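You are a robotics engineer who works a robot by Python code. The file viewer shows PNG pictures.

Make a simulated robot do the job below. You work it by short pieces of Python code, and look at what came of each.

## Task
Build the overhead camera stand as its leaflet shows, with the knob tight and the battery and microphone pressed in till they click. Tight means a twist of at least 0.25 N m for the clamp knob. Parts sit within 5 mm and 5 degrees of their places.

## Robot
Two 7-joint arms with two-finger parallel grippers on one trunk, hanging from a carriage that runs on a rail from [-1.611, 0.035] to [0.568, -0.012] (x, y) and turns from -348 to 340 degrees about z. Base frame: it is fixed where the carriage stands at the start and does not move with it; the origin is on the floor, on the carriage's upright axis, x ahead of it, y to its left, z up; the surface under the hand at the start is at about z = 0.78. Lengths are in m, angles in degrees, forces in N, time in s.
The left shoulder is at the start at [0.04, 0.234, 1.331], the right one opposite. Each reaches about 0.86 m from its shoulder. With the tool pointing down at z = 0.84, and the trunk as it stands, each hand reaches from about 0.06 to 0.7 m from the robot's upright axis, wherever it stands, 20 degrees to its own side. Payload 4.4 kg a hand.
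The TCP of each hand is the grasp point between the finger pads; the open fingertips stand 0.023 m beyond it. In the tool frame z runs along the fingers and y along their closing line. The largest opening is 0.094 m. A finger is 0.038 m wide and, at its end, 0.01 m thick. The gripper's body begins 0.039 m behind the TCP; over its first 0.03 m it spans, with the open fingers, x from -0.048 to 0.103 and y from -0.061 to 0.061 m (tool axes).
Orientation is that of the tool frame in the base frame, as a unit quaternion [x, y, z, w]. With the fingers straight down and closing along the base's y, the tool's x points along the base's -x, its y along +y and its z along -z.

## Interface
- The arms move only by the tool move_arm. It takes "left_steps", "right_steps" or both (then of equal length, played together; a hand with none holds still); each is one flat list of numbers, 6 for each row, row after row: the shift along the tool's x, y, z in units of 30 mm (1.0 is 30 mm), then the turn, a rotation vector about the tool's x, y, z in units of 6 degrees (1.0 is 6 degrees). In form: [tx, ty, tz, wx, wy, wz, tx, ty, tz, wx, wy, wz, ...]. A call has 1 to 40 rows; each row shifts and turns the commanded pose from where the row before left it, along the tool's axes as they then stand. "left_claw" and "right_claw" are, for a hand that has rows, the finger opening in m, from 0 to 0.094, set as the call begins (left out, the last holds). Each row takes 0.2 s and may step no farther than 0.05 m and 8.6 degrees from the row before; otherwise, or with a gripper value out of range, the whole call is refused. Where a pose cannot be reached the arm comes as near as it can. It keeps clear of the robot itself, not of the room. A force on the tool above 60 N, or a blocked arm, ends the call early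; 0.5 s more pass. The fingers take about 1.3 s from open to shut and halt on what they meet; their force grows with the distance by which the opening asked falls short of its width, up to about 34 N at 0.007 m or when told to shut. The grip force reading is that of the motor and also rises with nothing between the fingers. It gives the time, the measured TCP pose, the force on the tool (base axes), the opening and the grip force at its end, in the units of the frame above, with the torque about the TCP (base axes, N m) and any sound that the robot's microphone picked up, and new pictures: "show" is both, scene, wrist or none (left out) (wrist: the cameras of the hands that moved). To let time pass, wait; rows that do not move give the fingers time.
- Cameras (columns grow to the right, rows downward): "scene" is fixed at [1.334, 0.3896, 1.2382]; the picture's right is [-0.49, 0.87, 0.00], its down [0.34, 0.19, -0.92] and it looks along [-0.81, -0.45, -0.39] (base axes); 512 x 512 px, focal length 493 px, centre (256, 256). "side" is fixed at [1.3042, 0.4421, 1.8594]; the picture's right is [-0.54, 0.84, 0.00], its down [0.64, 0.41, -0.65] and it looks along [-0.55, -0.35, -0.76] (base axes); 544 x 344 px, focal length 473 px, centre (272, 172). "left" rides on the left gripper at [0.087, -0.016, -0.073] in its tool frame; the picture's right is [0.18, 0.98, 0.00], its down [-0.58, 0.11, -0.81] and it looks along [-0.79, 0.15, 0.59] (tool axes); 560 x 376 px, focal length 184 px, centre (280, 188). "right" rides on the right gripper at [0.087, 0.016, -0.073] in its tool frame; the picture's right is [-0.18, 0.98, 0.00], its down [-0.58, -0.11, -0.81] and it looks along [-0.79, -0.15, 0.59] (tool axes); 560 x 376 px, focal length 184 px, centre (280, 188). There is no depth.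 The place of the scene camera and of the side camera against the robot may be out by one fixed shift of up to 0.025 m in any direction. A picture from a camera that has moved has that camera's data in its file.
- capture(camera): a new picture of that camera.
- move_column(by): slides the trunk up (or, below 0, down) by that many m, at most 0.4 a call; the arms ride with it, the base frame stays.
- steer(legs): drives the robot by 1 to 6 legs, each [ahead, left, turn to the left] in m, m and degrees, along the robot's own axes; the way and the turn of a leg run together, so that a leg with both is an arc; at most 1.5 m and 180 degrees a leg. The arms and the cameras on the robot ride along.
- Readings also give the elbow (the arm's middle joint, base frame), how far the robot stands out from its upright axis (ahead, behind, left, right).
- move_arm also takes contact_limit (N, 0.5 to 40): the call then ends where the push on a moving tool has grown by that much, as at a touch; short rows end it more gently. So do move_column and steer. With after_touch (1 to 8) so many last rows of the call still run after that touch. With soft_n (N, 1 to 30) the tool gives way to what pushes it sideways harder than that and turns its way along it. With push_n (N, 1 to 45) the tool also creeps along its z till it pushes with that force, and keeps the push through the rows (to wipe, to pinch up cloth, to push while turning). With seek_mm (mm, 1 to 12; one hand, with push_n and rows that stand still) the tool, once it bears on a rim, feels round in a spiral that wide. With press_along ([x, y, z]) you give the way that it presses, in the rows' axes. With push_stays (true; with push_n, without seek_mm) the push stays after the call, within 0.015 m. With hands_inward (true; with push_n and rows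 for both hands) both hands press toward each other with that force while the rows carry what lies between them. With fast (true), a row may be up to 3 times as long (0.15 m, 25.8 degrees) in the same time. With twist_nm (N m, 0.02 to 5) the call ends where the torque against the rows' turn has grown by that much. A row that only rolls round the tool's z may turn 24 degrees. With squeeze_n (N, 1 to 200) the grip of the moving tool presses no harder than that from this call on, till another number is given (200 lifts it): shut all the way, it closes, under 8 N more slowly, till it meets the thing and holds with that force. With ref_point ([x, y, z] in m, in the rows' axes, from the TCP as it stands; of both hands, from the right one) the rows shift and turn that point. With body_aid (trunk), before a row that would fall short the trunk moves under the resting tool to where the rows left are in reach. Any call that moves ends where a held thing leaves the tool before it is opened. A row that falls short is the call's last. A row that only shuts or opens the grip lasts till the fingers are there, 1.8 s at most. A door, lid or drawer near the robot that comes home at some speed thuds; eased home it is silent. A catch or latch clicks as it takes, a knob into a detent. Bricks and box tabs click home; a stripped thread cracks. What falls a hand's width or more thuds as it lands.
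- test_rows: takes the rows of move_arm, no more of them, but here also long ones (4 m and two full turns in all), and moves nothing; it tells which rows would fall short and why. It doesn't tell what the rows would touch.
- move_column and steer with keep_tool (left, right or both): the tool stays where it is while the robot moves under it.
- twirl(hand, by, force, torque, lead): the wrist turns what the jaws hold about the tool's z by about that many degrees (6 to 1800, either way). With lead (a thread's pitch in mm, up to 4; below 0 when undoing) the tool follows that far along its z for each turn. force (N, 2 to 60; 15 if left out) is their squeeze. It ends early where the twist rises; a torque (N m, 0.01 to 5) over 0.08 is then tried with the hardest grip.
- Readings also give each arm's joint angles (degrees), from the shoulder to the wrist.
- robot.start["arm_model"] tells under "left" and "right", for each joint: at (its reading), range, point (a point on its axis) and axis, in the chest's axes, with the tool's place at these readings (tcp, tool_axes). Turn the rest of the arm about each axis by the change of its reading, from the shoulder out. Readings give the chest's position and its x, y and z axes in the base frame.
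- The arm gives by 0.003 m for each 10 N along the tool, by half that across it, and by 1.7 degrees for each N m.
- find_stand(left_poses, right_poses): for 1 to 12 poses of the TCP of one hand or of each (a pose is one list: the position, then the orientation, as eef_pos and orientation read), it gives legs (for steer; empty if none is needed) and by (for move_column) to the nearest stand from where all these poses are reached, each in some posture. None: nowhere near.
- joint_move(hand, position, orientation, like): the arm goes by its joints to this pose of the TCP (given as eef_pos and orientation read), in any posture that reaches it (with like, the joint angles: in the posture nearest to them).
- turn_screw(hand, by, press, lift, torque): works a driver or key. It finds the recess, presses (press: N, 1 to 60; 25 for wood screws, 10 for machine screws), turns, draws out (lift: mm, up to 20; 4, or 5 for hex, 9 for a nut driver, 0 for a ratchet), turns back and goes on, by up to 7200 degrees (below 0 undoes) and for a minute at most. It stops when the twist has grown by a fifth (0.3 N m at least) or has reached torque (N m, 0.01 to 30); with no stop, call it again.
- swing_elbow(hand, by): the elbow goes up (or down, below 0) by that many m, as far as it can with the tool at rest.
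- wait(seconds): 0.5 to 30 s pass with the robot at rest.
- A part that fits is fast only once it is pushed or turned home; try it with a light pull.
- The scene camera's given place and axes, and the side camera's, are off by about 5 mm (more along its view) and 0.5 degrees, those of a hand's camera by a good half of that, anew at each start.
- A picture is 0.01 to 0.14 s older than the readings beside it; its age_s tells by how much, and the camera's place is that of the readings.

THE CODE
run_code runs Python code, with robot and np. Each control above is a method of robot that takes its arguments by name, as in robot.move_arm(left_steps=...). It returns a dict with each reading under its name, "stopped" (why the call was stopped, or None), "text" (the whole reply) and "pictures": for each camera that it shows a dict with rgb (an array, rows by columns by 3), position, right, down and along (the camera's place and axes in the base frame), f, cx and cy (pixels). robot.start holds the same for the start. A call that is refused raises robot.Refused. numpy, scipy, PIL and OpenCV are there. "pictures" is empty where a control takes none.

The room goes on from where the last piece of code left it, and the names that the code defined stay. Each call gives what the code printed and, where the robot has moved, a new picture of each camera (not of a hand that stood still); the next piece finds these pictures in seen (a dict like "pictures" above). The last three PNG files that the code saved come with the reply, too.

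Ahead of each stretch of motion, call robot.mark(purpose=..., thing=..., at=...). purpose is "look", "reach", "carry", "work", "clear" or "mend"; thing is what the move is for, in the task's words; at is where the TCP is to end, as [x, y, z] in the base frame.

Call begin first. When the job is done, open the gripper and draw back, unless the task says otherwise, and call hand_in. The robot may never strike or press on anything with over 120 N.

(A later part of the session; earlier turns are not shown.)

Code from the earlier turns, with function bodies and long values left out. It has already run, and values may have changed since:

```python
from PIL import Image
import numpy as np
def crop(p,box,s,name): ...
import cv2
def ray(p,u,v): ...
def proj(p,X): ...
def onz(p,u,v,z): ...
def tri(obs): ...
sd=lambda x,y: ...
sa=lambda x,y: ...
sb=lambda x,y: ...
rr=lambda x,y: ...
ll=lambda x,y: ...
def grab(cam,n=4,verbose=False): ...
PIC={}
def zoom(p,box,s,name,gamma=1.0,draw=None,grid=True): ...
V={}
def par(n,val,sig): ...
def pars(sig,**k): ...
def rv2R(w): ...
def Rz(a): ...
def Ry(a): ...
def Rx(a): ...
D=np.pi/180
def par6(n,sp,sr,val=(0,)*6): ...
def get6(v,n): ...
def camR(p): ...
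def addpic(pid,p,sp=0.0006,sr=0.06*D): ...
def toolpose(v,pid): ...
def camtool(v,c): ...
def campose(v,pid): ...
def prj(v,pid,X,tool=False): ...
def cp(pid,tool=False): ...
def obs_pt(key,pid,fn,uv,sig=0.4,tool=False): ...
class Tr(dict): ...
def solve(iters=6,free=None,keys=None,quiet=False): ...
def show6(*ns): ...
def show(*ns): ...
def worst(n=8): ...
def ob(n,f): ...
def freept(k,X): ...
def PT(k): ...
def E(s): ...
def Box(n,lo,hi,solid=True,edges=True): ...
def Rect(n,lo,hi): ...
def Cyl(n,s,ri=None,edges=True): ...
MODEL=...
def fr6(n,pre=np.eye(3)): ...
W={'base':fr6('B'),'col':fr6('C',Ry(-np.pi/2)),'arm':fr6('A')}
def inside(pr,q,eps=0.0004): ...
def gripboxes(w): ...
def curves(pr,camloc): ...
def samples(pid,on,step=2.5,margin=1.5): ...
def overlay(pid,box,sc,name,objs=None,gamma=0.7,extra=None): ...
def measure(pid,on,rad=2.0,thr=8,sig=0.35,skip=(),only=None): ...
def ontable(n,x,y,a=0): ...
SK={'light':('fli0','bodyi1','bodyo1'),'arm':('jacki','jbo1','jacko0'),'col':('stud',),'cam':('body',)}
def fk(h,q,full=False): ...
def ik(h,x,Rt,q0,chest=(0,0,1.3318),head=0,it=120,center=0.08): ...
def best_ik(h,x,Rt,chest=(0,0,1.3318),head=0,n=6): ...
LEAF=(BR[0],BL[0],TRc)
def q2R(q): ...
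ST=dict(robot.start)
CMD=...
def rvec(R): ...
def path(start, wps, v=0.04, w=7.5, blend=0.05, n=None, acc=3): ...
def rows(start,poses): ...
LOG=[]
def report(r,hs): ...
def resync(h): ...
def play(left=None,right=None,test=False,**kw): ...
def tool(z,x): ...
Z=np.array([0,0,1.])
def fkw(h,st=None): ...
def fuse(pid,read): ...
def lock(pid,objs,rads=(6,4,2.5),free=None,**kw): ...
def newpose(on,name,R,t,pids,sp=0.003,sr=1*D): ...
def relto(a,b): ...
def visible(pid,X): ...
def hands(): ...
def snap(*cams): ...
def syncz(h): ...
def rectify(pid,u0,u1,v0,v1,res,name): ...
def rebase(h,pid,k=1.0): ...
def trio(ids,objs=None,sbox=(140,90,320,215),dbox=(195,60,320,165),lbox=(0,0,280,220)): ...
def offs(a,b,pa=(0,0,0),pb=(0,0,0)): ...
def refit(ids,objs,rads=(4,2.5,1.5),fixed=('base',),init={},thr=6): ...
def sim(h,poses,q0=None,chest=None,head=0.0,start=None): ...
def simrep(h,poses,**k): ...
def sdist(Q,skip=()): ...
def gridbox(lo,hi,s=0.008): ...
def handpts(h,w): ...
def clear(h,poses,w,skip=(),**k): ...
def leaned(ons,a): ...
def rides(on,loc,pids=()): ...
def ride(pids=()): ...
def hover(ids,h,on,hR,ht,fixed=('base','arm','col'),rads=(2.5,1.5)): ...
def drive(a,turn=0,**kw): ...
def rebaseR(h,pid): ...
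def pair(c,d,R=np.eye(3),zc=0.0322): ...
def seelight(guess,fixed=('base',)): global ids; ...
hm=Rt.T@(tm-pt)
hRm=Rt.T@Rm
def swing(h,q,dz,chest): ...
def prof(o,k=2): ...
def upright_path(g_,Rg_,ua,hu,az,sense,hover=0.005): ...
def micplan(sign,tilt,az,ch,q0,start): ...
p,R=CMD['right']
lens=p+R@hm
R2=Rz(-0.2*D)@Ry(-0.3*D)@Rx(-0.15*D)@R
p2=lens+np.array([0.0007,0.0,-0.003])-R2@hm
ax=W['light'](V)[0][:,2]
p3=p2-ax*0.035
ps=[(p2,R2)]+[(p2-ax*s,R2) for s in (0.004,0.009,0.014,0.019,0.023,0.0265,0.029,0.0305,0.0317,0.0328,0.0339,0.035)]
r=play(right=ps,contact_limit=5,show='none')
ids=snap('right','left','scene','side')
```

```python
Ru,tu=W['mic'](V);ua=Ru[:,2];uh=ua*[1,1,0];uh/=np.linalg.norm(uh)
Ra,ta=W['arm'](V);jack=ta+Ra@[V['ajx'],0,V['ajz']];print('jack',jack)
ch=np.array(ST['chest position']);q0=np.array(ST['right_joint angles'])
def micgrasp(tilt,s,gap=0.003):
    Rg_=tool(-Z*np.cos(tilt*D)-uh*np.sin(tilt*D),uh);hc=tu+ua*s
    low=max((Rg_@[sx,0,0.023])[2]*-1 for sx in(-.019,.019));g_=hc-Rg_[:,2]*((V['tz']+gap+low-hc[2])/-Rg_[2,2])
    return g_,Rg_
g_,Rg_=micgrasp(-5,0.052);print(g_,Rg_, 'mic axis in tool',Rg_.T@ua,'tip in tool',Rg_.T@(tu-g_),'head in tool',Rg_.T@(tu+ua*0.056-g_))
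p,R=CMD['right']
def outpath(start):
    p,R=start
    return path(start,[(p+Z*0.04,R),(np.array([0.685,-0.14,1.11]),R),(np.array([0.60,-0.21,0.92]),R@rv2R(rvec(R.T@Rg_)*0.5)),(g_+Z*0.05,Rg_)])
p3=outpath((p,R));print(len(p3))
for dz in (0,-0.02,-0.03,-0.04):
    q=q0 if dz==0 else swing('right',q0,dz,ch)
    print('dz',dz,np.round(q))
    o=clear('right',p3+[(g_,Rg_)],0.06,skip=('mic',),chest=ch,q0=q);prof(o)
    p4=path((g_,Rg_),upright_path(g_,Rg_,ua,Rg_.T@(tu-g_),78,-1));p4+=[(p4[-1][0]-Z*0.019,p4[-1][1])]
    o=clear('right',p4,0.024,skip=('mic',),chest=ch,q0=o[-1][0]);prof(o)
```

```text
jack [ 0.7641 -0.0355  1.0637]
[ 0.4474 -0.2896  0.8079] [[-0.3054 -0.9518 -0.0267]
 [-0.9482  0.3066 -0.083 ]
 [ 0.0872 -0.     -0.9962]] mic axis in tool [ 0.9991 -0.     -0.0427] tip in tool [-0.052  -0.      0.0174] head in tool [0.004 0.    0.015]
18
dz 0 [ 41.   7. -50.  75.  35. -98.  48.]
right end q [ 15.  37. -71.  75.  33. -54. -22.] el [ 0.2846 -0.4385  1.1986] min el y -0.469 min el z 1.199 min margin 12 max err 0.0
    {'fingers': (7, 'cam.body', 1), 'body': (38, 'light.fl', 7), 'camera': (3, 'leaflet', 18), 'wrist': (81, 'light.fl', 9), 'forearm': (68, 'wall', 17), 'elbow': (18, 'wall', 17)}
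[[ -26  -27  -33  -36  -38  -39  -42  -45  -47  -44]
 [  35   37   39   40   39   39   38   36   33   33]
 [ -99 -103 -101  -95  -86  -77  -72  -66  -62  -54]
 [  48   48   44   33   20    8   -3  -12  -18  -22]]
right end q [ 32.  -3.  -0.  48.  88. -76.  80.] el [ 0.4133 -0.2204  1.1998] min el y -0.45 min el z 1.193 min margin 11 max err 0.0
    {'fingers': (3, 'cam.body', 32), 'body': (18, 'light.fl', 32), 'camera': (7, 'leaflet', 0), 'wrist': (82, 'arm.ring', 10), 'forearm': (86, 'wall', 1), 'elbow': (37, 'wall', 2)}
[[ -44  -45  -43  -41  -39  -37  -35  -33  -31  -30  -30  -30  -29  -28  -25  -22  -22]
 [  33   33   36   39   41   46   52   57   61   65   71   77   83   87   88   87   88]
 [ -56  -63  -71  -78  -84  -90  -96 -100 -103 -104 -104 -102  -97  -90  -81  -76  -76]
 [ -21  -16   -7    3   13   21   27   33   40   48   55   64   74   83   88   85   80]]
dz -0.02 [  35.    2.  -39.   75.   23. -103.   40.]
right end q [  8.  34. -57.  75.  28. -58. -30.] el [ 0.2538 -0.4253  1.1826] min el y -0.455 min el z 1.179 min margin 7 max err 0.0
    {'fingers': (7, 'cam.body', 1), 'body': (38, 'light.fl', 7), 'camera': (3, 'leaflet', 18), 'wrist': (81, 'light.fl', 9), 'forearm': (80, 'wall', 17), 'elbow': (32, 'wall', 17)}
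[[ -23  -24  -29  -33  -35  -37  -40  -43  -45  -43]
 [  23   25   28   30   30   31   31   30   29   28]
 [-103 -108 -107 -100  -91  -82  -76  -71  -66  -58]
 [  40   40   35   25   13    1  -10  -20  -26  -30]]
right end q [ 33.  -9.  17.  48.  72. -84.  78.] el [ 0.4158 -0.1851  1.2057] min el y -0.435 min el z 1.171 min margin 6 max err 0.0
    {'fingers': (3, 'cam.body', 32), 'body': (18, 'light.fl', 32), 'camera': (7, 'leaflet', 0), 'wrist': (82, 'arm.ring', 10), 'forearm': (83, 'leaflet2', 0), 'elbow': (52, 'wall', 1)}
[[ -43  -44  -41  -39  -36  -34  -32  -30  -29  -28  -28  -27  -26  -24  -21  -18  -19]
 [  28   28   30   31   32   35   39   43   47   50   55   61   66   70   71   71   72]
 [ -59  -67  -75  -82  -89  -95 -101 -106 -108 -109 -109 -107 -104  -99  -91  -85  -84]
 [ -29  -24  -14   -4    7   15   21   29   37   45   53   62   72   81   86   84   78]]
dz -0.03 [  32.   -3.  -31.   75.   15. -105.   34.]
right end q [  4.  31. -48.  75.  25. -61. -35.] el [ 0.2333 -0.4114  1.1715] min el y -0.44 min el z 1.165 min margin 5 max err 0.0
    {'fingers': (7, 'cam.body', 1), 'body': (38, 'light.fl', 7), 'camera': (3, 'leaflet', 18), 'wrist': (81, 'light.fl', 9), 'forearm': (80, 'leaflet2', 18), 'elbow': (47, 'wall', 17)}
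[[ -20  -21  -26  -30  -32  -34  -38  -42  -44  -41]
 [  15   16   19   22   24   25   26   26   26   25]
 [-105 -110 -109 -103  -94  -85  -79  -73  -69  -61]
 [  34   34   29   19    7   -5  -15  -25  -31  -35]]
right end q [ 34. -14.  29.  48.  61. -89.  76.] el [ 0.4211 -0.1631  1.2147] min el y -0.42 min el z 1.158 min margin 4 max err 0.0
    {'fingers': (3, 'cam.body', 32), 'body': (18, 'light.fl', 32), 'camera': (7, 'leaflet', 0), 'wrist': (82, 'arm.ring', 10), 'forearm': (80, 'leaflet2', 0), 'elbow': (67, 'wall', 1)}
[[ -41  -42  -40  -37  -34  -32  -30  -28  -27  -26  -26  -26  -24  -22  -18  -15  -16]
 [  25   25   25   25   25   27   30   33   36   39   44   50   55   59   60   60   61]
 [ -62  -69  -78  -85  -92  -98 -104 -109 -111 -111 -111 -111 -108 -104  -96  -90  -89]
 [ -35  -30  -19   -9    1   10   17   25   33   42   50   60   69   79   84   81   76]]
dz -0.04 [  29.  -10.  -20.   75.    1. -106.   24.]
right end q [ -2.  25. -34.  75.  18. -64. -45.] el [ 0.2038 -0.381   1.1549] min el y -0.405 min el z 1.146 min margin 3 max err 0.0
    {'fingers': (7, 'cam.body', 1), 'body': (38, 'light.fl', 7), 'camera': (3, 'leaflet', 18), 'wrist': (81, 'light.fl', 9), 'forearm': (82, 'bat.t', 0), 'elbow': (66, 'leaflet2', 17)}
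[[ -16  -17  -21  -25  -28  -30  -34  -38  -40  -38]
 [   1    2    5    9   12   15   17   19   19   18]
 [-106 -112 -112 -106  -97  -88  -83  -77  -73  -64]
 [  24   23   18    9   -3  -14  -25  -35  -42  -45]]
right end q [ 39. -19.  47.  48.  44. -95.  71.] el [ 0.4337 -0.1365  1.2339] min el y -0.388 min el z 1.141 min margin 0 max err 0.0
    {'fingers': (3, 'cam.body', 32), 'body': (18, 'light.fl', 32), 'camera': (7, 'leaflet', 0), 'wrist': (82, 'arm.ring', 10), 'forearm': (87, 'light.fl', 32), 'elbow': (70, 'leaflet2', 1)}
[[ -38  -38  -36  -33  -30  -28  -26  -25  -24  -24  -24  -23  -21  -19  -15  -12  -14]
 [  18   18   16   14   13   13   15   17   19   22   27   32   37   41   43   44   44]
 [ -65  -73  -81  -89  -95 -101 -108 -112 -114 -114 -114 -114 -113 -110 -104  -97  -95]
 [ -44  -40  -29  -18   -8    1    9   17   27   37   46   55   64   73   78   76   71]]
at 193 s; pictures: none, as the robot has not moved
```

```python
_hp_old=handpts
def handpts(h,w):
    o=_hp_old(h,w);s=1 if h=='right' else -1
    B=np.array([[-0.18*s,0.98,0],[-0.58,-0.11*s,-0.81],[-0.79,-0.15*s,0.59]]).T
    o['camera']=gridbox([-.015,-.015,-.024],[.015,.015,0.002],.005)@B.T+[0.087,0.016*s,-0.073]
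    return o
c_=handpts('right',0.04)['camera'];print(c_.min(0),c_.max(0),c_[c_[:,2]>-0.069][:,0].max())
def outpath(start):
    p,R=start;w=rvec(R.T@Rg_)
    return path(start,[(p+Z*0.04,R),(np.array([0.685,-0.14,1.11]),R),(np.array([0.60,-0.21,0.89]),R@rv2R(w*0.55)),(g_+Z*0.035+[0.003,0.008,0],Rg_)])
for tilt,s,az in [(-7.4,0.056,78),(-7.4,0.056,88),(-10,0.058,80),(-10,0.058,88),(-13,0.058,85)]:
    g_,Rg_=micgrasp(tilt,s,0.0025);print('==',tilt,s,az,g_,'head in tool',Rg_.T@(tu+ua*0.056-g_))
    p3=outpath((p,R))
    o=clear('right',p3+[(g_,Rg_)],0.06,skip=('mic',),chest=ch,q0=q0);prof(o)
    p4=path((g_,Rg_),upright_path(g_,Rg_,ua,Rg_.T@(tu-g_),az,-1));p4+=[(p4[-1][0]-Z*0.019,p4[-1][1])]
    o=clear('right',p4,0.024,skip=('mic',),chest=ch,q0=o[-1][0])
    o=clear('right',p4[-1:],0.034,skip=('mic',),chest=ch,q0=o[-1][0])
zoom(PIC[ids[2]],(160,225,240,275),12,'a.png',0.7)
zoom(PIC[ids[2]],(310,50,460,180),6,'b.png',0.7)
```

```text
[ 0.074  -0.0007 -0.0993] [ 0.1174  0.0359 -0.0597] 0.10914399999999999
== -7.4 0.056 78 [ 0.4463 -0.2928  0.8081] head in tool [-0.      0.      0.0149]
right end q [ 16.  37. -72.  75.  32. -57. -21.] el [ 0.2878 -0.4369  1.1986] min el y -0.454 min el z 1.197 min margin 12 max err 0.0
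    {'fingers': (7, 'cam.body', 1), 'body': (33, 'arm.ring', 7), 'camera': (17, 'leaflet', 18), 'wrist': (69, 'light.fl', 9), 'forearm': (82, 'wall', 17), 'elbow': (33, 'wall', 17)}
[[ -26  -27  -33  -36  -37  -37  -39  -43  -45  -44]
 [  35   37   39   40   39   38   37   35   32   32]
 [ -99 -103 -101  -95  -86  -76  -70  -66  -63  -57]
 [  48   48   44   33   20    6   -4  -13  -18  -21]]
right end q [ 32.  -3.  -0.  47.  91. -76.  78.] el [ 0.4146 -0.2203  1.2008] min el y -0.448 min el z 1.194 min margin 10 max err 0.0
    {'fingers': (3, 'cam.body', 32), 'body': (20, 'light.fl', 32), 'camera': (20, 'leaflet', 0), 'wrist': (78, 'arm.ring', 10), 'forearm': (88, 'wall', 1), 'elbow': (39, 'wall', 2)}
right end q [ 32.  -3.  -0.  47.  91. -76.  78.] el [ 0.4146 -0.2203  1.2008] min el y -0.22 min el z 1.201 min margin 20 max err 0.0
    {'fingers': (1, 'cam.body', 0), 'body': (20, 'light.fl', 0), 'camera': (125, 'cam.body', 0), 'wrist': (82, 'light.fl', 0), 'forearm': (94, 'light.fl', 0), 'elbow': (150, 'cwt.w', 0)}
== -7.4 0.056 88 [ 0.4463 -0.2928  0.8081] head in tool [-0.      0.      0.0149]
right end q [ 16.  37. -72.  75.  32. -57. -21.] el [ 0.2878 -0.4369  1.1986] min el y -0.454 min el z 1.197 min margin 12 max err 0.0
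    {'fingers': (7, 'cam.body', 1), 'body': (33, 'arm.ring', 7), 'camera': (17, 'leaflet', 18), 'wrist': (69, 'light.fl', 9), 'forearm': (82, 'wall', 17), 'elbow': (33, 'wall', 17)}
[[ -26  -27  -33  -36  -37  -37  -39  -43  -45  -44]
 [  35   37   39   40   39   38   37   35   32   32]
 [ -99 -103 -101  -95  -86  -76  -70  -66  -63  -57]
 [  48   48   44   33   20    6   -4  -13  -18  -21]]
right end q [ 41.  -1.  -3.  30.  93. -85.  71.] el [ 0.4603 -0.2267  1.2405] min el y -0.448 min el z 1.195 min margin 9 max err 0.0
    {'fingers': (7, 'cam.body', 30), 'body': (22, 'light.fl', 30), 'camera': (20, 'leaflet', 0), 'wrist': (75, 'arm.ring', 10), 'forearm': (88, 'wall', 1), 'elbow': (39, 'wall', 2)}
right end q [ 41.  -1.  -3.  30.  93. -85.  71.] el [ 0.4603 -0.2267  1.2405] min el y -0.227 min el z 1.241 min margin 22 max err 0.0
    {'fingers': (2, 'cam.body', 0), 'body': (22, 'light.fl', 0), 'camera': (129, 'cam.body', 0), 'wrist': (93, 'light.fl', 0), 'forearm': (102, 'light.fl', 0), 'elbow': (172, 'cwt.w', 0)}
== -10 0.058 80 [ 0.446  -0.2939  0.8088] head in tool [-0.002  -0.      0.0153]
right end q [ 17.  36. -73.  74.  31. -59. -20.] el [ 0.2915 -0.4336  1.1976] min el y -0.451 min el z 1.197 min margin 12 max err 0.0
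    {'fingers': (8, 'cam.body', 1), 'body': (33, 'arm.ring', 7), 'camera': (20, 'leaflet', 18), 'wrist': (66, 'light.fl', 9), 'forearm': (86, 'wall', 17), 'elbow': (36, 'wall', 17)}
[[ -26  -27  -33  -36  -37  -37  -39  -43  -45  -43]
 [  35   37   39   40   39   38   37   34   31   31]
 [ -99 -103 -101  -95  -86  -77  -72  -68  -65  -59]
 [  48   48   44   33   20    6   -4  -12  -17  -20]]
right end q [ 34.  -2.  -0.  42.  93. -79.  75.] el [ 0.4253 -0.2216  1.2089] min el y -0.444 min el z 1.195 min margin 9 max err 0.0
    {'fingers': (4, 'cam.body', 31), 'body': (19, 'light.fl', 31), 'camera': (24, 'leaflet', 0), 'wrist': (74, 'arm.ring', 10), 'forearm': (91, 'wall', 1), 'elbow': (43, 'wall', 2)}
right end q [ 34.  -2.  -0.  42.  93. -79.  75.] el [ 0.4253 -0.2216  1.2089] min el y -0.222 min el z 1.209 min margin 21 max err 0.0
    {'fingers': (2, 'cam.body', 0), 'body': (19, 'light.fl', 0), 'camera': (126, 'cam.body', 0), 'wrist': (82, 'light.fl', 0), 'forearm': (94, 'light.fl', 0), 'elbow': (153, 'cwt.w', 0)}
== -10 0.058 88 [ 0.446  -0.2939  0.8088] head in tool [-0.002  -0.      0.0153]
right end q [ 17.  36. -73.  74.  31. -59. -20.] el [ 0.2915 -0.4336  1.1976] min el y -0.451 min el z 1.197 min margin 12 max err 0.0
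    {'fingers': (8, 'cam.body', 1), 'body': (33, 'arm.ring', 7), 'camera': (20, 'leaflet', 18), 'wrist': (66, 'light.fl', 9), 'forearm': (86, 'wall', 17), 'elbow': (36, 'wall', 17)}
[[ -26  -27  -33  -36  -37  -37  -39  -43  -45  -43]
 [  35   37   39   40   39   38   37   34   31   31]
 [ -99 -103 -101  -95  -86  -77  -72  -68  -65  -59]
 [  48   48   44   33   20    6   -4  -12  -17  -20]]
right end q [ 42.  -2.  -3.  26.  95. -87.  69.] el [ 0.4661 -0.2261  1.2466] min el y -0.444 min el z 1.195 min margin 7 max err 0.0065
    {'fingers': (7, 'cam.body', 30), 'body': (21, 'light.fl', 30), 'camera': (24, 'leaflet', 0), 'wrist': (71, 'arm.ring', 9), 'forearm': (91, 'wall', 1), 'elbow': (43, 'wall', 1)}
right end q [ 42.  -2.  -3.  26.  95. -87.  69.] el [ 0.4661 -0.2261  1.2466] min el y -0.226 min el z 1.247 min margin 21 max err 0.0
    {'fingers': (2, 'cam.body', 0), 'body': (21, 'light.fl', 0), 'camera': (130, 'cam.body', 0), 'wrist': (92, 'light.fl', 0), 'forearm': (100, 'light.fl', 0), 'elbow': (175, 'cwt.w', 0)}
== -13 0.058 85 [ 0.4463 -0.293   0.8095] head in tool [-0.002  -0.      0.0162]
right end q [ 18.  35. -74.  74.  30. -62. -18.] el [ 0.2965 -0.428   1.1958] min el y -0.445 min el z 1.196 min margin 12 max err 0.0
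    {'fingers': (8, 'cam.body', 1), 'body': (32, 'arm.ring', 7), 'camera': (27, 'leaflet', 18), 'wrist': (63, 'light.fl', 9), 'forearm': (92, 'wall', 17), 'elbow': (42, 'wall', 17)}
[[ -26  -27  -33  -36  -37  -37  -39  -42  -44  -43]
 [  35   37   39   40   39   38   37   34   31   30]
 [ -99 -103 -101  -95  -87  -79  -74  -71  -68  -62]
 [  48   48   44   33   20    7   -4  -11  -16  -18]]
right end q [ 40.  -2.  -1.  29.  97. -85.  68.] el [ 0.4564 -0.2246  1.2367] min el y -0.439 min el z 1.195 min margin 6 max err 0.0108
    {'fingers': (6, 'cam.body', 31), 'body': (17, 'light.fl', 31), 'camera': (31, 'leaflet', 0), 'wrist': (68, 'arm.ring', 10), 'forearm': (95, 'light.fl', 31), 'elbow': (48, 'wall', 2)}
right end q [ 40.  -2.  -1.  29.  97. -85.  68.] el [ 0.4564 -0.2246  1.2367] min el y -0.225 min el z 1.237 min margin 21 max err 0.0
    {'fingers': (1, 'cam.body', 0), 'body': (17, 'light.fl', 0), 'camera': (127, 'cam.body', 0), 'wrist': (86, 'arm.ring', 0), 'forearm': (95, 'light.fl', 0), 'elbow': (168, 'cwt.w', 0)}
at 193 s; pictures: a.png, b.png
```

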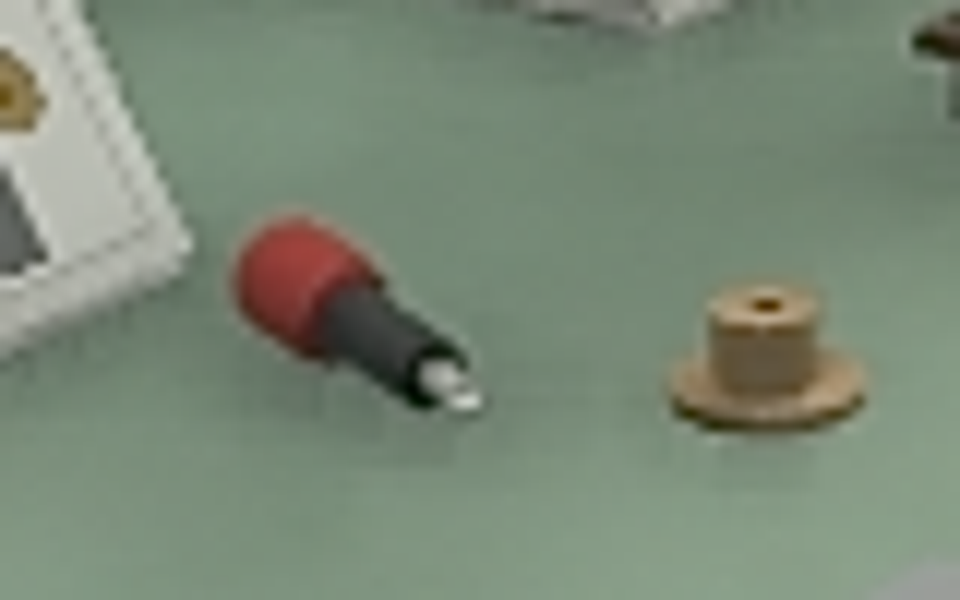

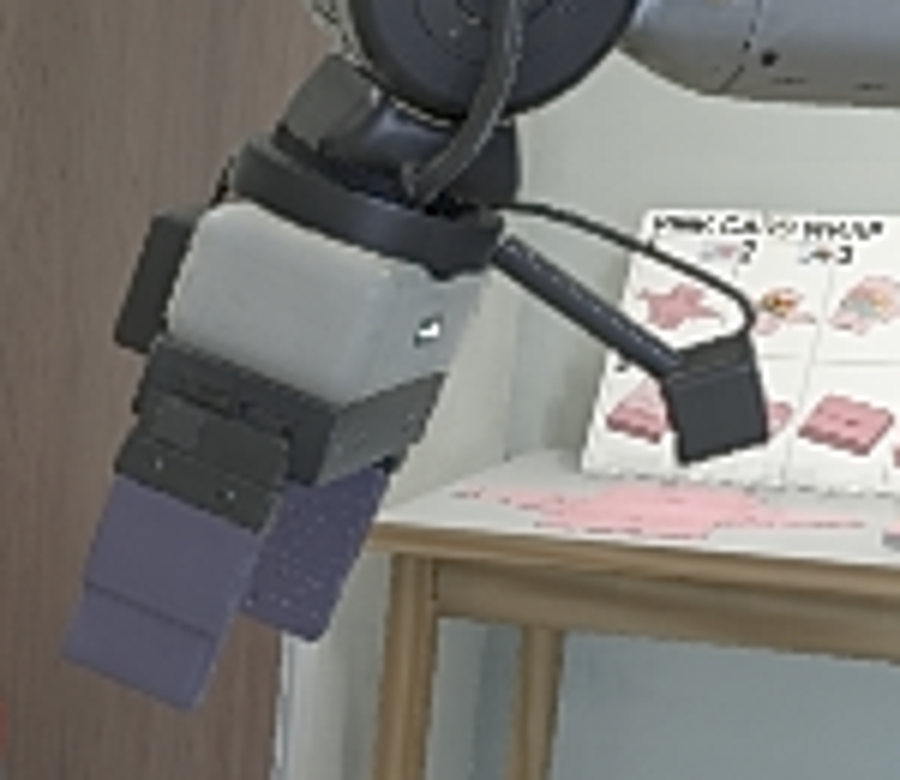

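```python
g_,Rg_=micgrasp(-7.4,0.061,0.0025)
p,R=CMD['right'];w=rvec(R.T@Rg_)
pre=g_+[0.04,0.015,0.04]
p3=path((p,R),[(p+Z*0.045,R),(np.array([0.685,-0.14,1.115]),R),(np.array([0.61,-0.21,0.90]),R@rv2R(w*0.6)),(pre,Rg_)])
o=clear('right',p3,0.066,skip=(),chest=ch,q0=q0);prof(o)
t_=play(right=p3,test=True)
robot.mark(purpose='clear',thing='camera',at=[float(a) for a in p+Z*0.045])
r=play(right=[CMD['right']],right_claw=0.066)
print(r['text'].split('\n')[-2:])
```

```text
right end q [ 20.  38. -70.  80.  35. -63. -22.] el [ 0.3066 -0.4431  1.2095] min el y -0.443 min el z 1.202 min margin 11 max err 0.0
    {'fingers': (11, 'cam.body', 0), 'body': (35, 'arm.ring', 7), 'camera': (41, 'leaflet', 16), 'wrist': (69, 'light.fl', 9), 'forearm': (92, 'wall', 16), 'elbow': (44, 'wall', 16)}
[[ -26  -27  -33  -36  -37  -37  -40  -43  -44]
 [  35   37   39   40   40   39   38   36   35]
 [ -99 -104 -102  -95  -86  -76  -70  -65  -63]
 [  48   49   44   32   16    1  -10  -19  -22]]
17 rows: every row is in reach
t 194.3 stopped None chest [0.1505, -0.0032, 1.5019] {'left_mean force': [-0.1, -0.09, 0.11], 'right_mean force': [-0.14, -0.06, 0.37], "right joints allow a turn about the tool's z of": [150.0, -240.0], 'stops so far': 1}
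right [ 0.6886 -0.0342  1.0889] err mm [-0.6 -0.2 -0.4] deg [-0.22  0.39  0.35] F [-0.9, -0.3, -0.2] T [0.01, 0.02, -0.03] w 0.0657 gf 0.1 q [40.5, 7.2, -50.2, 75.6, 35.0, -98.5, 47.6] el [0.4531, -0.2576, 1.2348]
['chest axes: [[1.0, 0.009, 0.0], [-0.009, 1.0, 0.0], [0.0, 0.0, 1.0]]', 'stops so far: 1']
at 194 s; pictures: scene, right, side
```

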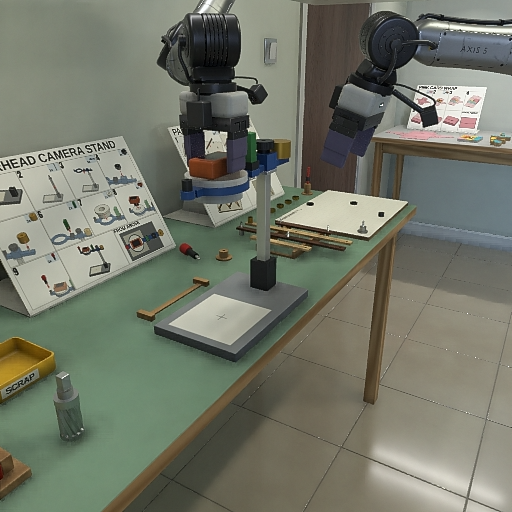

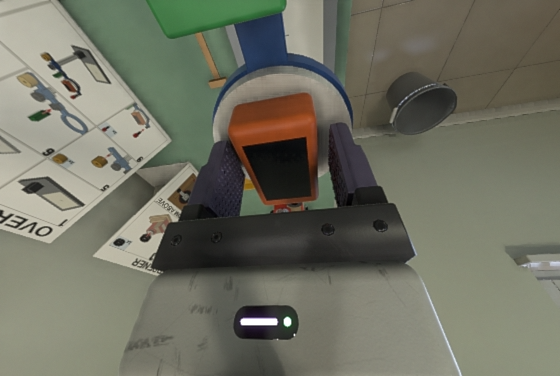

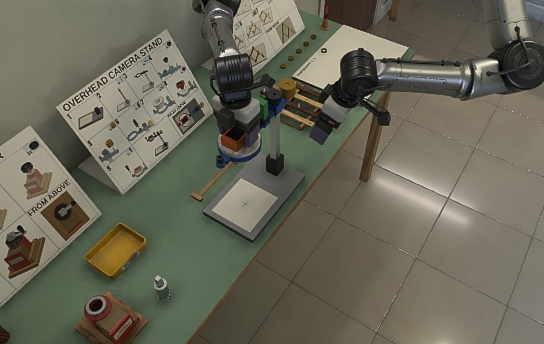

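```python
for a,b in zip(LOG[:-1],LOG[1:]):
    for h in('right',):
        pa,pb=np.array(a[h+'_eef_pos']),np.array(b[h+'_eef_pos'])
        if np.linalg.norm(pa-pb)>0.1 and np.linalg.norm(np.array(a['chest position'])-b['chest position'])<0.06:
            mid=(pa+pb)/2;mid[2]=max(pa[2],pb[2])
            Ra_,Rb_=q2R(a[h+'_orientation']),q2R(b[h+'_orientation'])
            o=sim(h,path((pa,Ra_),[(pb,Rb_)]),q0=a[h+'_joint angles'],chest=b['chest position'])
            print(a['t'],pa,pb,'sim el',np.round(o[-1][3],3),'real',b[h+'_elbow'],'q3',round(o[-1][0][2]),b[h+'_joint angles'][2],'dch',round(b['chest position'][2]-a['chest position'][2],3))
ids=snap('right','left','scene','side');print(ids)
refit(ids,['cam'],fixed=('base','arm','col','light'),rads=(2.5,1.5));offs('cam','light')
```

```text
5.1 [ 0.6146 -0.1648  0.8086] [ 0.5401 -0.0375  1.0337] sim el [ 0.218 -0.267  1.002] real [0.2162, -0.2669, 1.0024] q3 -14 -14.1 dch 0.0
15.7 [ 0.5403 -0.0348  0.9641] [ 0.5871 -0.2626  0.8679] sim el [ 0.291 -0.385  1.095] real [0.2903, -0.3839, 1.0883] q3 -53 -51.1 dch 0.0
24.4 [ 0.5858 -0.2628  0.9178] [ 0.5405 -0.0305  1.1188] sim el [ 0.337 -0.277  1.214] real [0.3455, -0.2849, 1.2256] q3 -55 -59.2 dch 0.0
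32.5 [ 0.5399 -0.0304  1.0659] [ 0.428  -0.2274  1.1249] sim el [ 0.228 -0.481  1.23 ] real [0.2377, -0.4927, 1.2538] q3 -50 -58.2 dch 0.001
110.2 [ 0.4298 -0.2269  1.1257] [ 0.4343 -0.056   0.8547] sim el [ 0.204 -0.336  1.119] real [0.2059, -0.3343, 1.1147] q3 -67 -67.1 dch -0.0
118.4 [ 0.4439 -0.0443  0.811 ] [ 0.4796 -0.0256  1.1167] sim el [ 0.262 -0.275  1.142] real [0.2764, -0.2942, 1.1564] q3 -50 -54.6 dch 0.001
126.2 [ 0.4764 -0.0289  1.0823] [ 0.5496 -0.1938  1.0795] sim el [ 0.283 -0.378  1.195] real [0.2807, -0.3737, 1.1914] q3 -44 -42.4 dch -0.0
154.6 [ 0.9204 -0.1988  1.0805] [ 0.8728 -0.0434  0.8271] sim el [ 0.64  -0.252  1.147] real [0.6394, -0.2537, 1.1459] q3 -64 -63.8 dch 0.0
162.5 [ 0.8734 -0.0376  0.8367] [ 0.8732 -0.0891  1.0669] sim el [ 0.658 -0.384  1.201] real [0.6609, -0.3868, 1.2056] q3 -59 -59.4 dch 0.0
178.0 [ 0.869  -0.1563  1.0889] [ 0.8588 -0.1515  0.8817] sim el [ 0.613 -0.308  1.193] real [0.6078, -0.311, 1.1894] q3 -58 -56.5 dch -0.001
183.2 [ 0.8567 -0.159   0.8396] [ 0.8946 -0.0962  1.1344] sim el [ 0.659 -0.312  1.23 ] real [0.6604, -0.3206, 1.232] q3 -46 -47.2 dch 0.0
right39 cam-derived tcp - cmd [-0.3  0.   1.8] [-0.18  0.28  0.32]
left39 cam-derived tcp - cmd [-0.5 -0.  -0. ] [-0.1  -0.08  0.04]
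['right39', 'left39', 'scene39', 'side39']
cam - light mm [ 0.38 -0.67  9.6 ] tilt a [0.78 0.46] tilt b [ 0.47 -0.02] yaws [-1.36 -1.63]
at 194 s; pictures: none, as the robot has not moved
```

```python
robot.mark(purpose='reach',thing='microphone',at=[float(a) for a in g_])
r=play(right=p3)
ids=snap('right','scene','side');print(ids)
overlay(ids[0],(120,0,440,240),3,'a.png',objs=['mic','hold','base'])
zoom(PIC[ids[1]],(130,130,310,290),5,'b.png',0.7)
```

```text
t 198.3 stopped None chest [0.1506, -0.0032, 1.5015] {"right joints allow a turn about the tool's z of": [260.0, -190.0], 'stops so far': 1}
right [ 0.4844 -0.283   0.8473] err mm [-0.4 -0.4 -0.8] deg [0.13 0.22 0.15] F [-0.6, 0.2, 0.1] T [-0.02, 0.01, -0.01] w 0.0657 gf 0.2 q [19.1, 38.2, -69.6, 80.1, 34.8, -63.1, -22.1] el [0.3074, -0.4441, 1.2106]
right40 cam-derived tcp - cmd [-0.1 -0.1  1.9] [0.21 0.2  0.09]
['right40', 'scene40', 'side40']
at 198 s; pictures: scene, right, side, a.png, b.png
```

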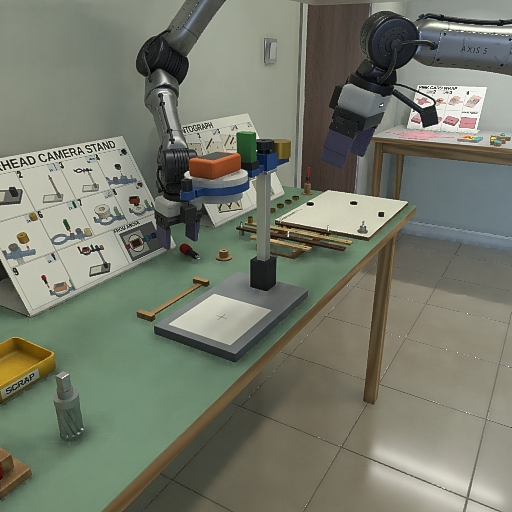

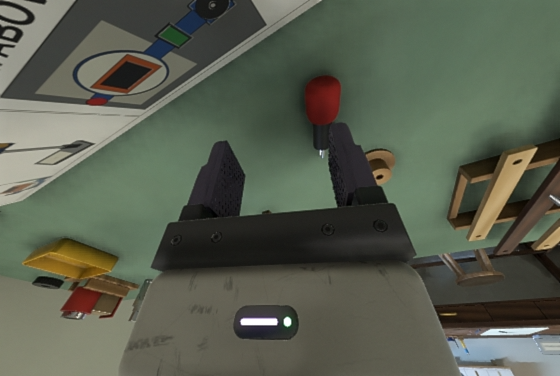

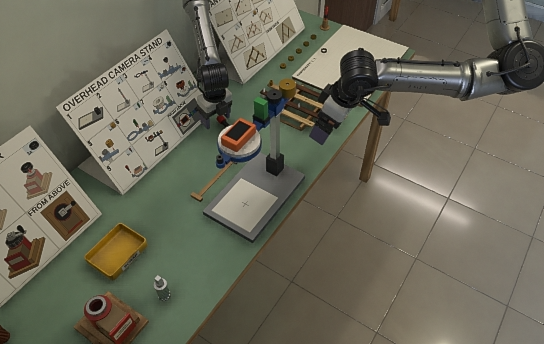

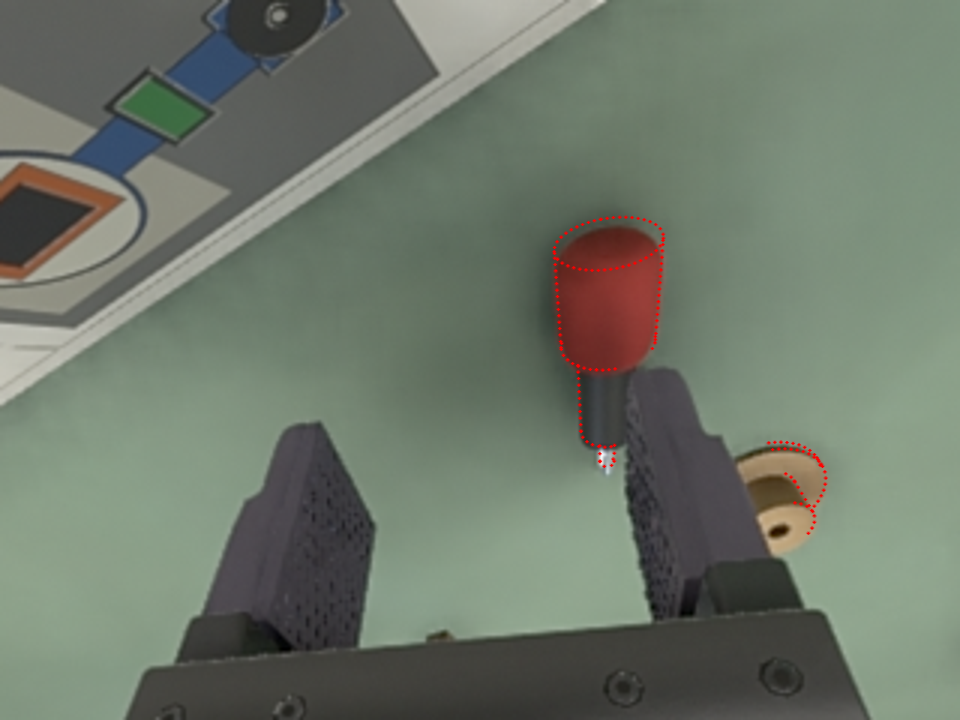

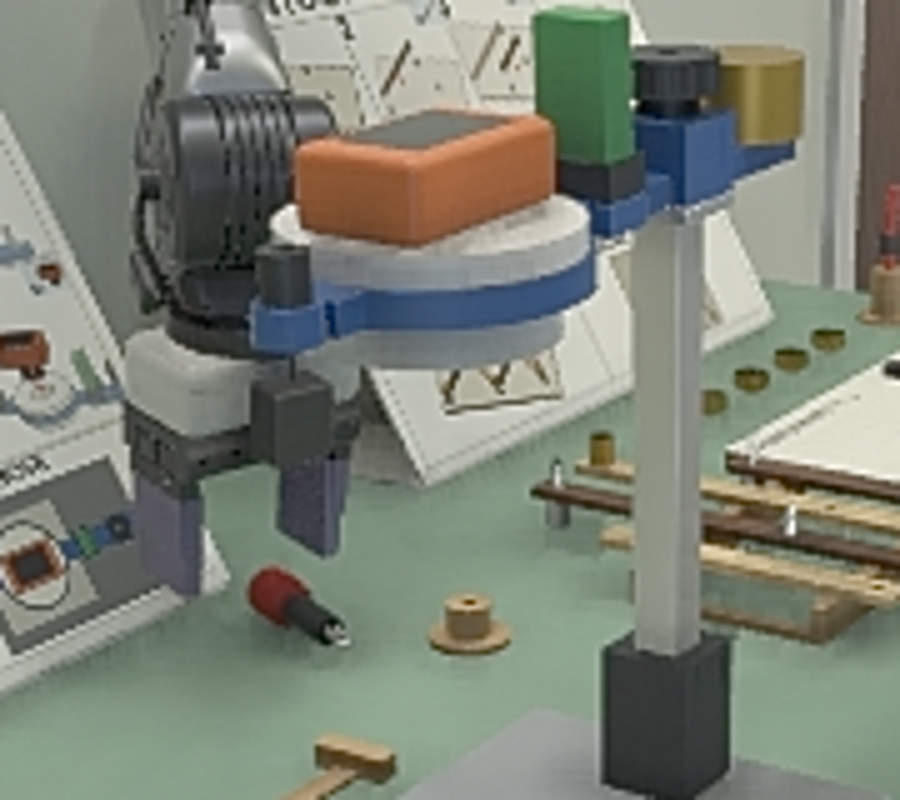

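```python
pid=ids[0]
br,bl,tr=LEAF
def seg(a,b,n=30): return np.linspace(a,b,n)
print(LEAF)
eu=(bl-br)/np.linalg.norm(bl-br);ev=(tr-br)/np.linalg.norm(tr-br)
dr=[(prj(V,pid,seg(br,bl)),(255,0,0)),(prj(V,pid,seg(bl,bl+ev*0.1)),(255,0,0))]
zoom(PIC[pid],(0,0,560,376),2,'a.png',0.7,dr)
ticks=lambda pid:[(prj(V,pid,(tu+ua*s)[None]),(255,255,0)) for s in (-0.005,0,0.0136,0.0433,0.068)]
A=zoom(PIC[pid],(295,65,350,170),9,None,0.6,ticks(pid));B=zoom(PIC[pid],(295,65,350,170),9,None,0.6)
Image.fromarray(np.hstack([A,B])).save('b.png')
# other pictures in which the mic shows close
ims=[]
for k,P in PIC.items():
    try:
        uv=prj(V,k,np.array([tu,tu+ua*0.068]))
    except Exception as e: continue
    H,Wd=P['img'].shape[:2]
    if np.all((uv>10)&(uv<[Wd-10,H-10])) and np.linalg.norm(uv[0]-uv[1])>28 and k[0] in 'rl':
        print(k,np.round(uv).tolist(),round(np.linalg.norm(uv[0]-uv[1])))
```

```text
(array([ 0.4221, -0.3432,  0.7852]), array([ 0.8403, -0.3561,  0.7819]), array([ 0.4196, -0.4908,  1.0427]))
right10 [[275.0, 50.0], [239.0, 47.0]] 37
right12 [[277.0, 50.0], [240.0, 47.0]] 37
right13 [[277.0, 50.0], [240.0, 47.0]] 37
right14 [[277.0, 50.0], [240.0, 47.0]] 37
right15 [[277.0, 50.0], [240.0, 46.0]] 37
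left15 [[381.0, 90.0], [405.0, 106.0]] 29
left16 [[101.0, 146.0], [59.0, 146.0]] 42
left19 [[110.0, 193.0], [58.0, 195.0]] 53
left20 [[90.0, 218.0], [30.0, 222.0]] 60
left29 [[77.0, 48.0], [88.0, 76.0]] 30
right40 [[322.0, 154.0], [323.0, 81.0]] 73
at 198 s; pictures: a.png, b.png
```

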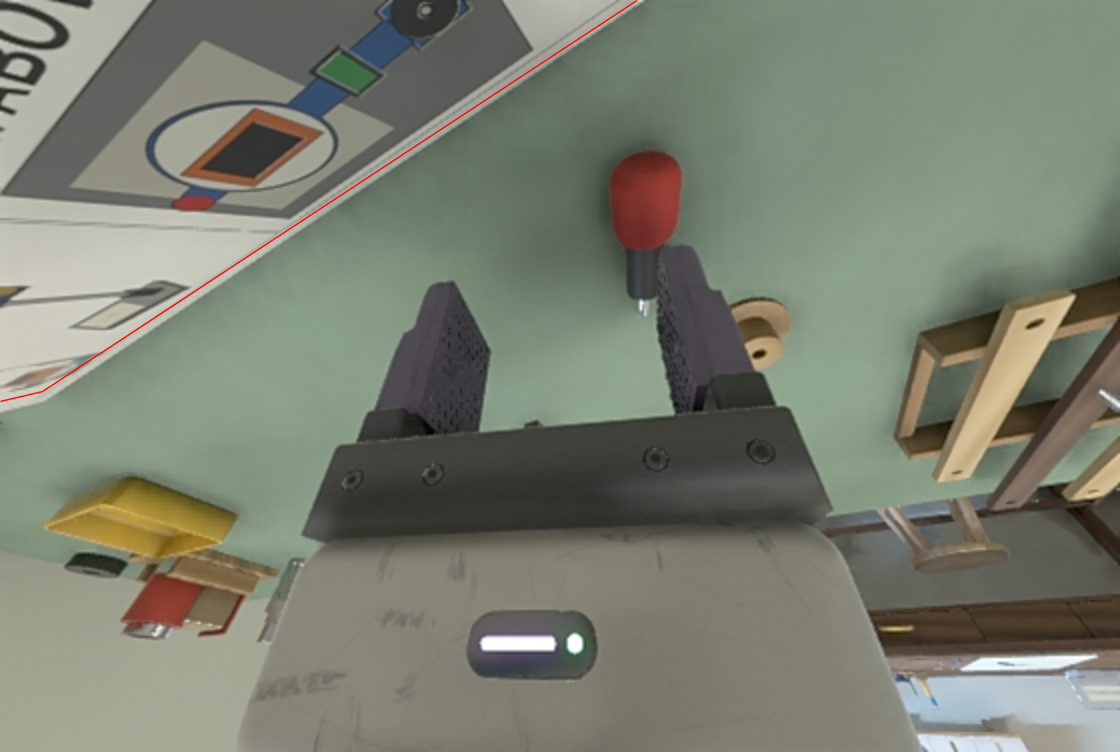

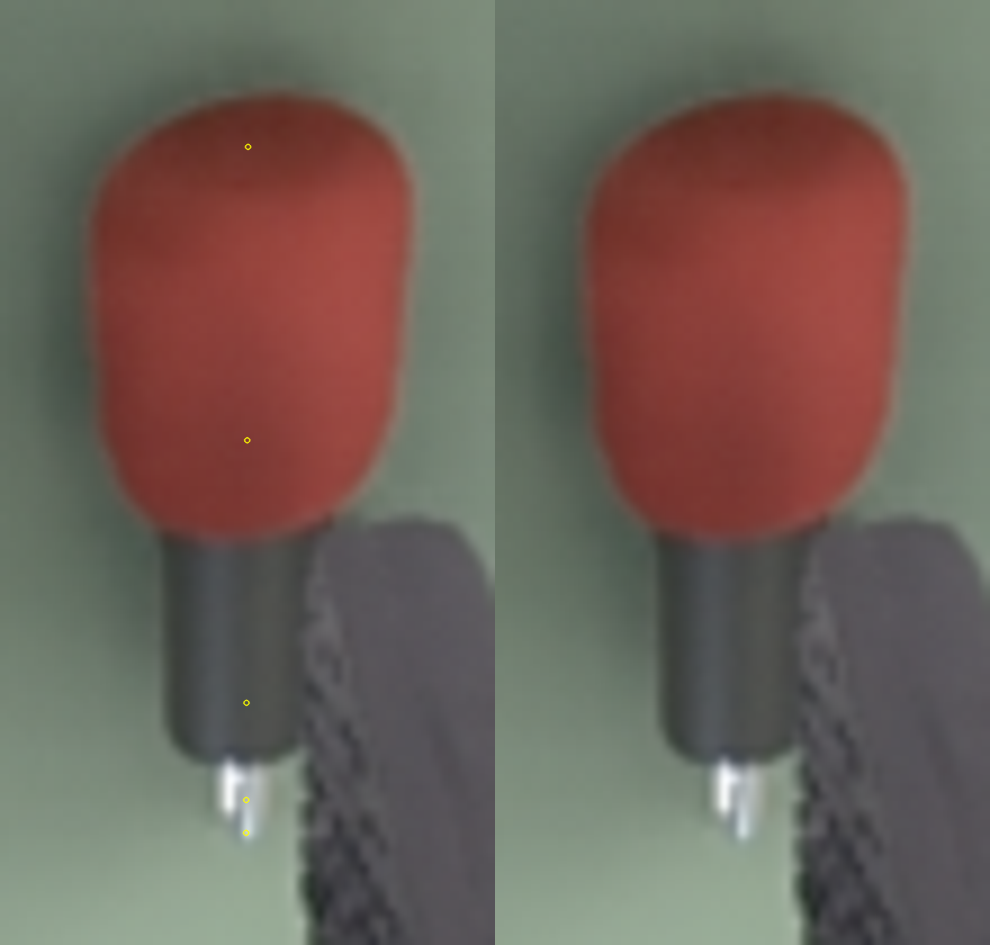

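```python
ims=[]
for k in ('left20','left19','left16','right12','scene40','side40'):
    uv=prj(V,k,np.array([tu-ua*0.01,tu+ua*0.072]));c=uv.mean(0);L=max(np.abs(uv[0]-uv[1]).max()*0.6,12)
    box=(int(c[0]-L),int(c[1]-L*0.5),int(c[0]-L)+int(2*L),int(c[1]-L*0.5)+int(L))
    s=600/int(2*L);im=zoom(PIC[k],box,s,None,0.6,ticks(k));ims.append(cv2.resize(im,(600,300)))
Image.fromarray(np.vstack([np.hstack(ims[i:i+2]) for i in(0,2,4)])).save('a.png')
print(MODEL['mic']); print(SK)
```

```text
[{'n': 'plug', 't': 'cyl', 'p': <function E.<locals>.<lambda> at 0x7f6fff502020>, 'ri': None, 'solid': True, 'edges': True}, {'n': 'body', 't': 'cyl', 'p': <function E.<locals>.<lambda> at 0x7f6fff502160>, 'ri': None, 'solid': True, 'edges': True}, {'n': 'head', 't': 'cyl', 'p': <function E.<locals>.<lambda> at 0x7f6fff502200>, 'ri': None, 'solid': True, 'edges': True}]
{'light': ('fli0', 'bodyi1', 'bodyo1'), 'arm': ('jacki', 'jbo1', 'jacko0', 'bayin'), 'col': (), 'cam': ('body',), 'bat': ('tx00', 'tx10', 'ty00', 'ty01'), 'mic': ('heado',)}
at 198 s; pictures: a.png
```

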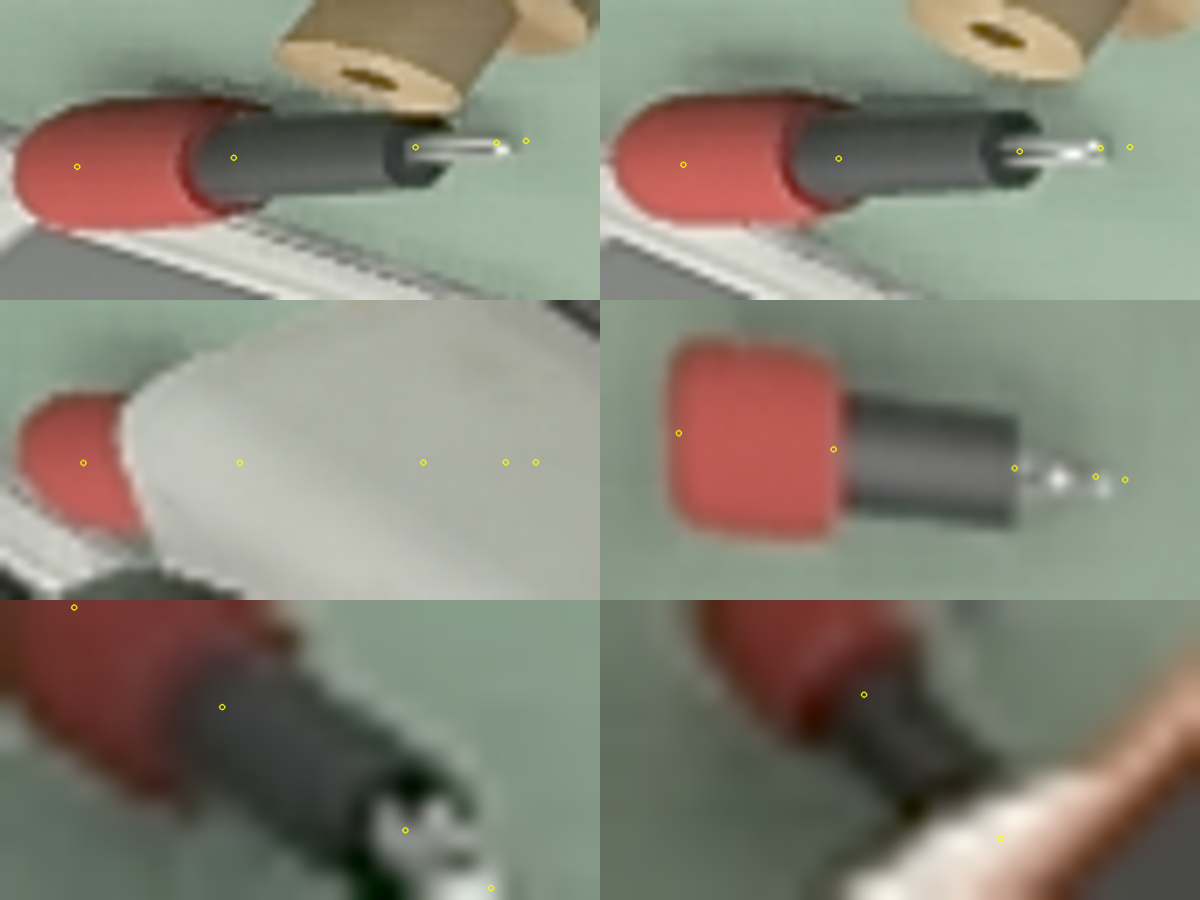

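```python
R0,t0=W['mic'](V)
refit(ids,['mic'],fixed=('base',),rads=(2.5,1.5))
Ru,tu=W['mic'](V);ua=Ru[:,2];uh=ua*[1,1,0];uh/=np.linalg.norm(uh)
print(t0,tu,np.arctan2(ua[1],ua[0])/D,np.arcsin(ua[2])/D,'head',tu+ua*0.056)
Rt,pt=toolpose(V,ids[0]);p,R=CMD['right'];off=pt-p;print('tcp-cmd',off,rvec(Rt@R.T)/D)
g_,Rg_=micgrasp(-7.4,0.061,0.0025);print(g_)
rebaseR('right',ids[0])
p5=path(CMD['right'],[(g_+Z*0.028,Rg_),(g_,Rg_)],v=0.02)
o=clear('right',p5,0.05);prof(o,1)
o=clear('right',p5[-1:],0.05)
hp=handpts('right',0.05)['fingers'];print('lowest',(hp@Rg_.T+g_)[:,2].min()-V['tz'])
```

```text
[ 0.4628 -0.2417  0.7861] [ 0.4635 -0.2412  0.7856] -107.96559455686742 8.297758555933381 head [ 0.4464 -0.2939  0.7936]
tcp-cmd [-0.0001 -0.0002 -0.0005] [0.1835 0.1955 0.1264]
[ 0.4454 -0.2969  0.8081]
right end q [ 15.  37. -71.  75.  32. -57. -21.] el [ 0.2845 -0.4388  1.1984] min el y -0.452 min el z 1.198 min margin 52 max err 0.0
    {'fingers': (13, 'mic.head', 4), 'body': (41, 'mic.head', 6), 'camera': (14, 'leaflet', 6), 'wrist': (92, 'leaflet', 6), 'forearm': (82, 'wall', 3), 'elbow': (35, 'wall', 3)}
[[-44 -45 -45 -45 -45 -44 -44]
 [ 35  34  33  32  32  32  32]
 [-63 -63 -62 -60 -58 -57 -57]
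 [-22 -22 -21 -20 -21 -21 -21]]
right end q [ 15.  37. -71.  75.  32. -57. -21.] el [ 0.2844 -0.4387  1.1983] min el y -0.439 min el z 1.198 min margin 58 max err 0.0
    {'fingers': (13, 'mic.head', 0), 'body': (41, 'mic.head', 0), 'camera': (14, 'leaflet', 0), 'wrist': (92, 'leaflet', 0), 'forearm': (93, 'leaflet', 0), 'elbow': (48, 'wall', 0)}
lowest 0.0024999999999999467
at 198 s; pictures: none, as the robot has not moved
```

```python
robot.mark(purpose='reach',thing='microphone',at=[float(a) for a in g_])
r=play(right=p5,right_claw=0.05)
if r['stopped'] is None and np.linalg.norm(r['right_force'])<3:
    r=play(right=[CMD['right']],right_claw=0.0)
ids=snap('right','scene','side');print(ids)
overlay(ids[0],(160,60,400,260),4,'a.png',objs=['mic'])
zoom(PIC[ids[1]],(150,195,240,275),10,'b.png',0.7)
```

```text
t 200.1 stopped None chest [0.1505, -0.0032, 1.5015] {"right joints allow a turn about the tool's z of": [260.0, -190.0], 'stops so far': 1}
right [ 0.4457 -0.2977  0.8092] err mm [ 0.3 -0.8  1.1] deg [-0.17 -0.14  0.2 ] F [0.9, -0.2, 0.1] T [-0.01, -0.01, 0.04] w 0.0498 gf 0.0 q [14.9, 37.4, -70.4, 75.4, 31.3, -56.9, -21.0] el [0.2849, -0.4398, 1.1958]
t 201.0 stopped None chest [0.1506, -0.0032, 1.5016] {'left_mean force': [0.23, 0.03, 0.07], 'right_mean force': [0.18, -0.11, 0.19], "right joints allow a turn about the tool's z of": [260.0, -190.0], 'stops so far': 1}
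right [ 0.4457 -0.2976  0.8092] err mm [ 0.3 -0.7  1.1] deg [-0.17 -0.14  0.2 ] F [-0.8, -0.3, 0.1] T [0.02, -0.03, -0.01] w 0.0231 gf 34.1 q [14.9, 37.4, -70.4, 75.5, 31.2, -56.9, -21.0] el [0.2849, -0.4398, 1.1958]
right41 cam-derived tcp - cmd [ 0.6 -0.7  2.7] [-0.19 -0.18  0.13]
['right41', 'scene41', 'side41']
at 201 s; pictures: scene, right, side, a.png, b.png
```

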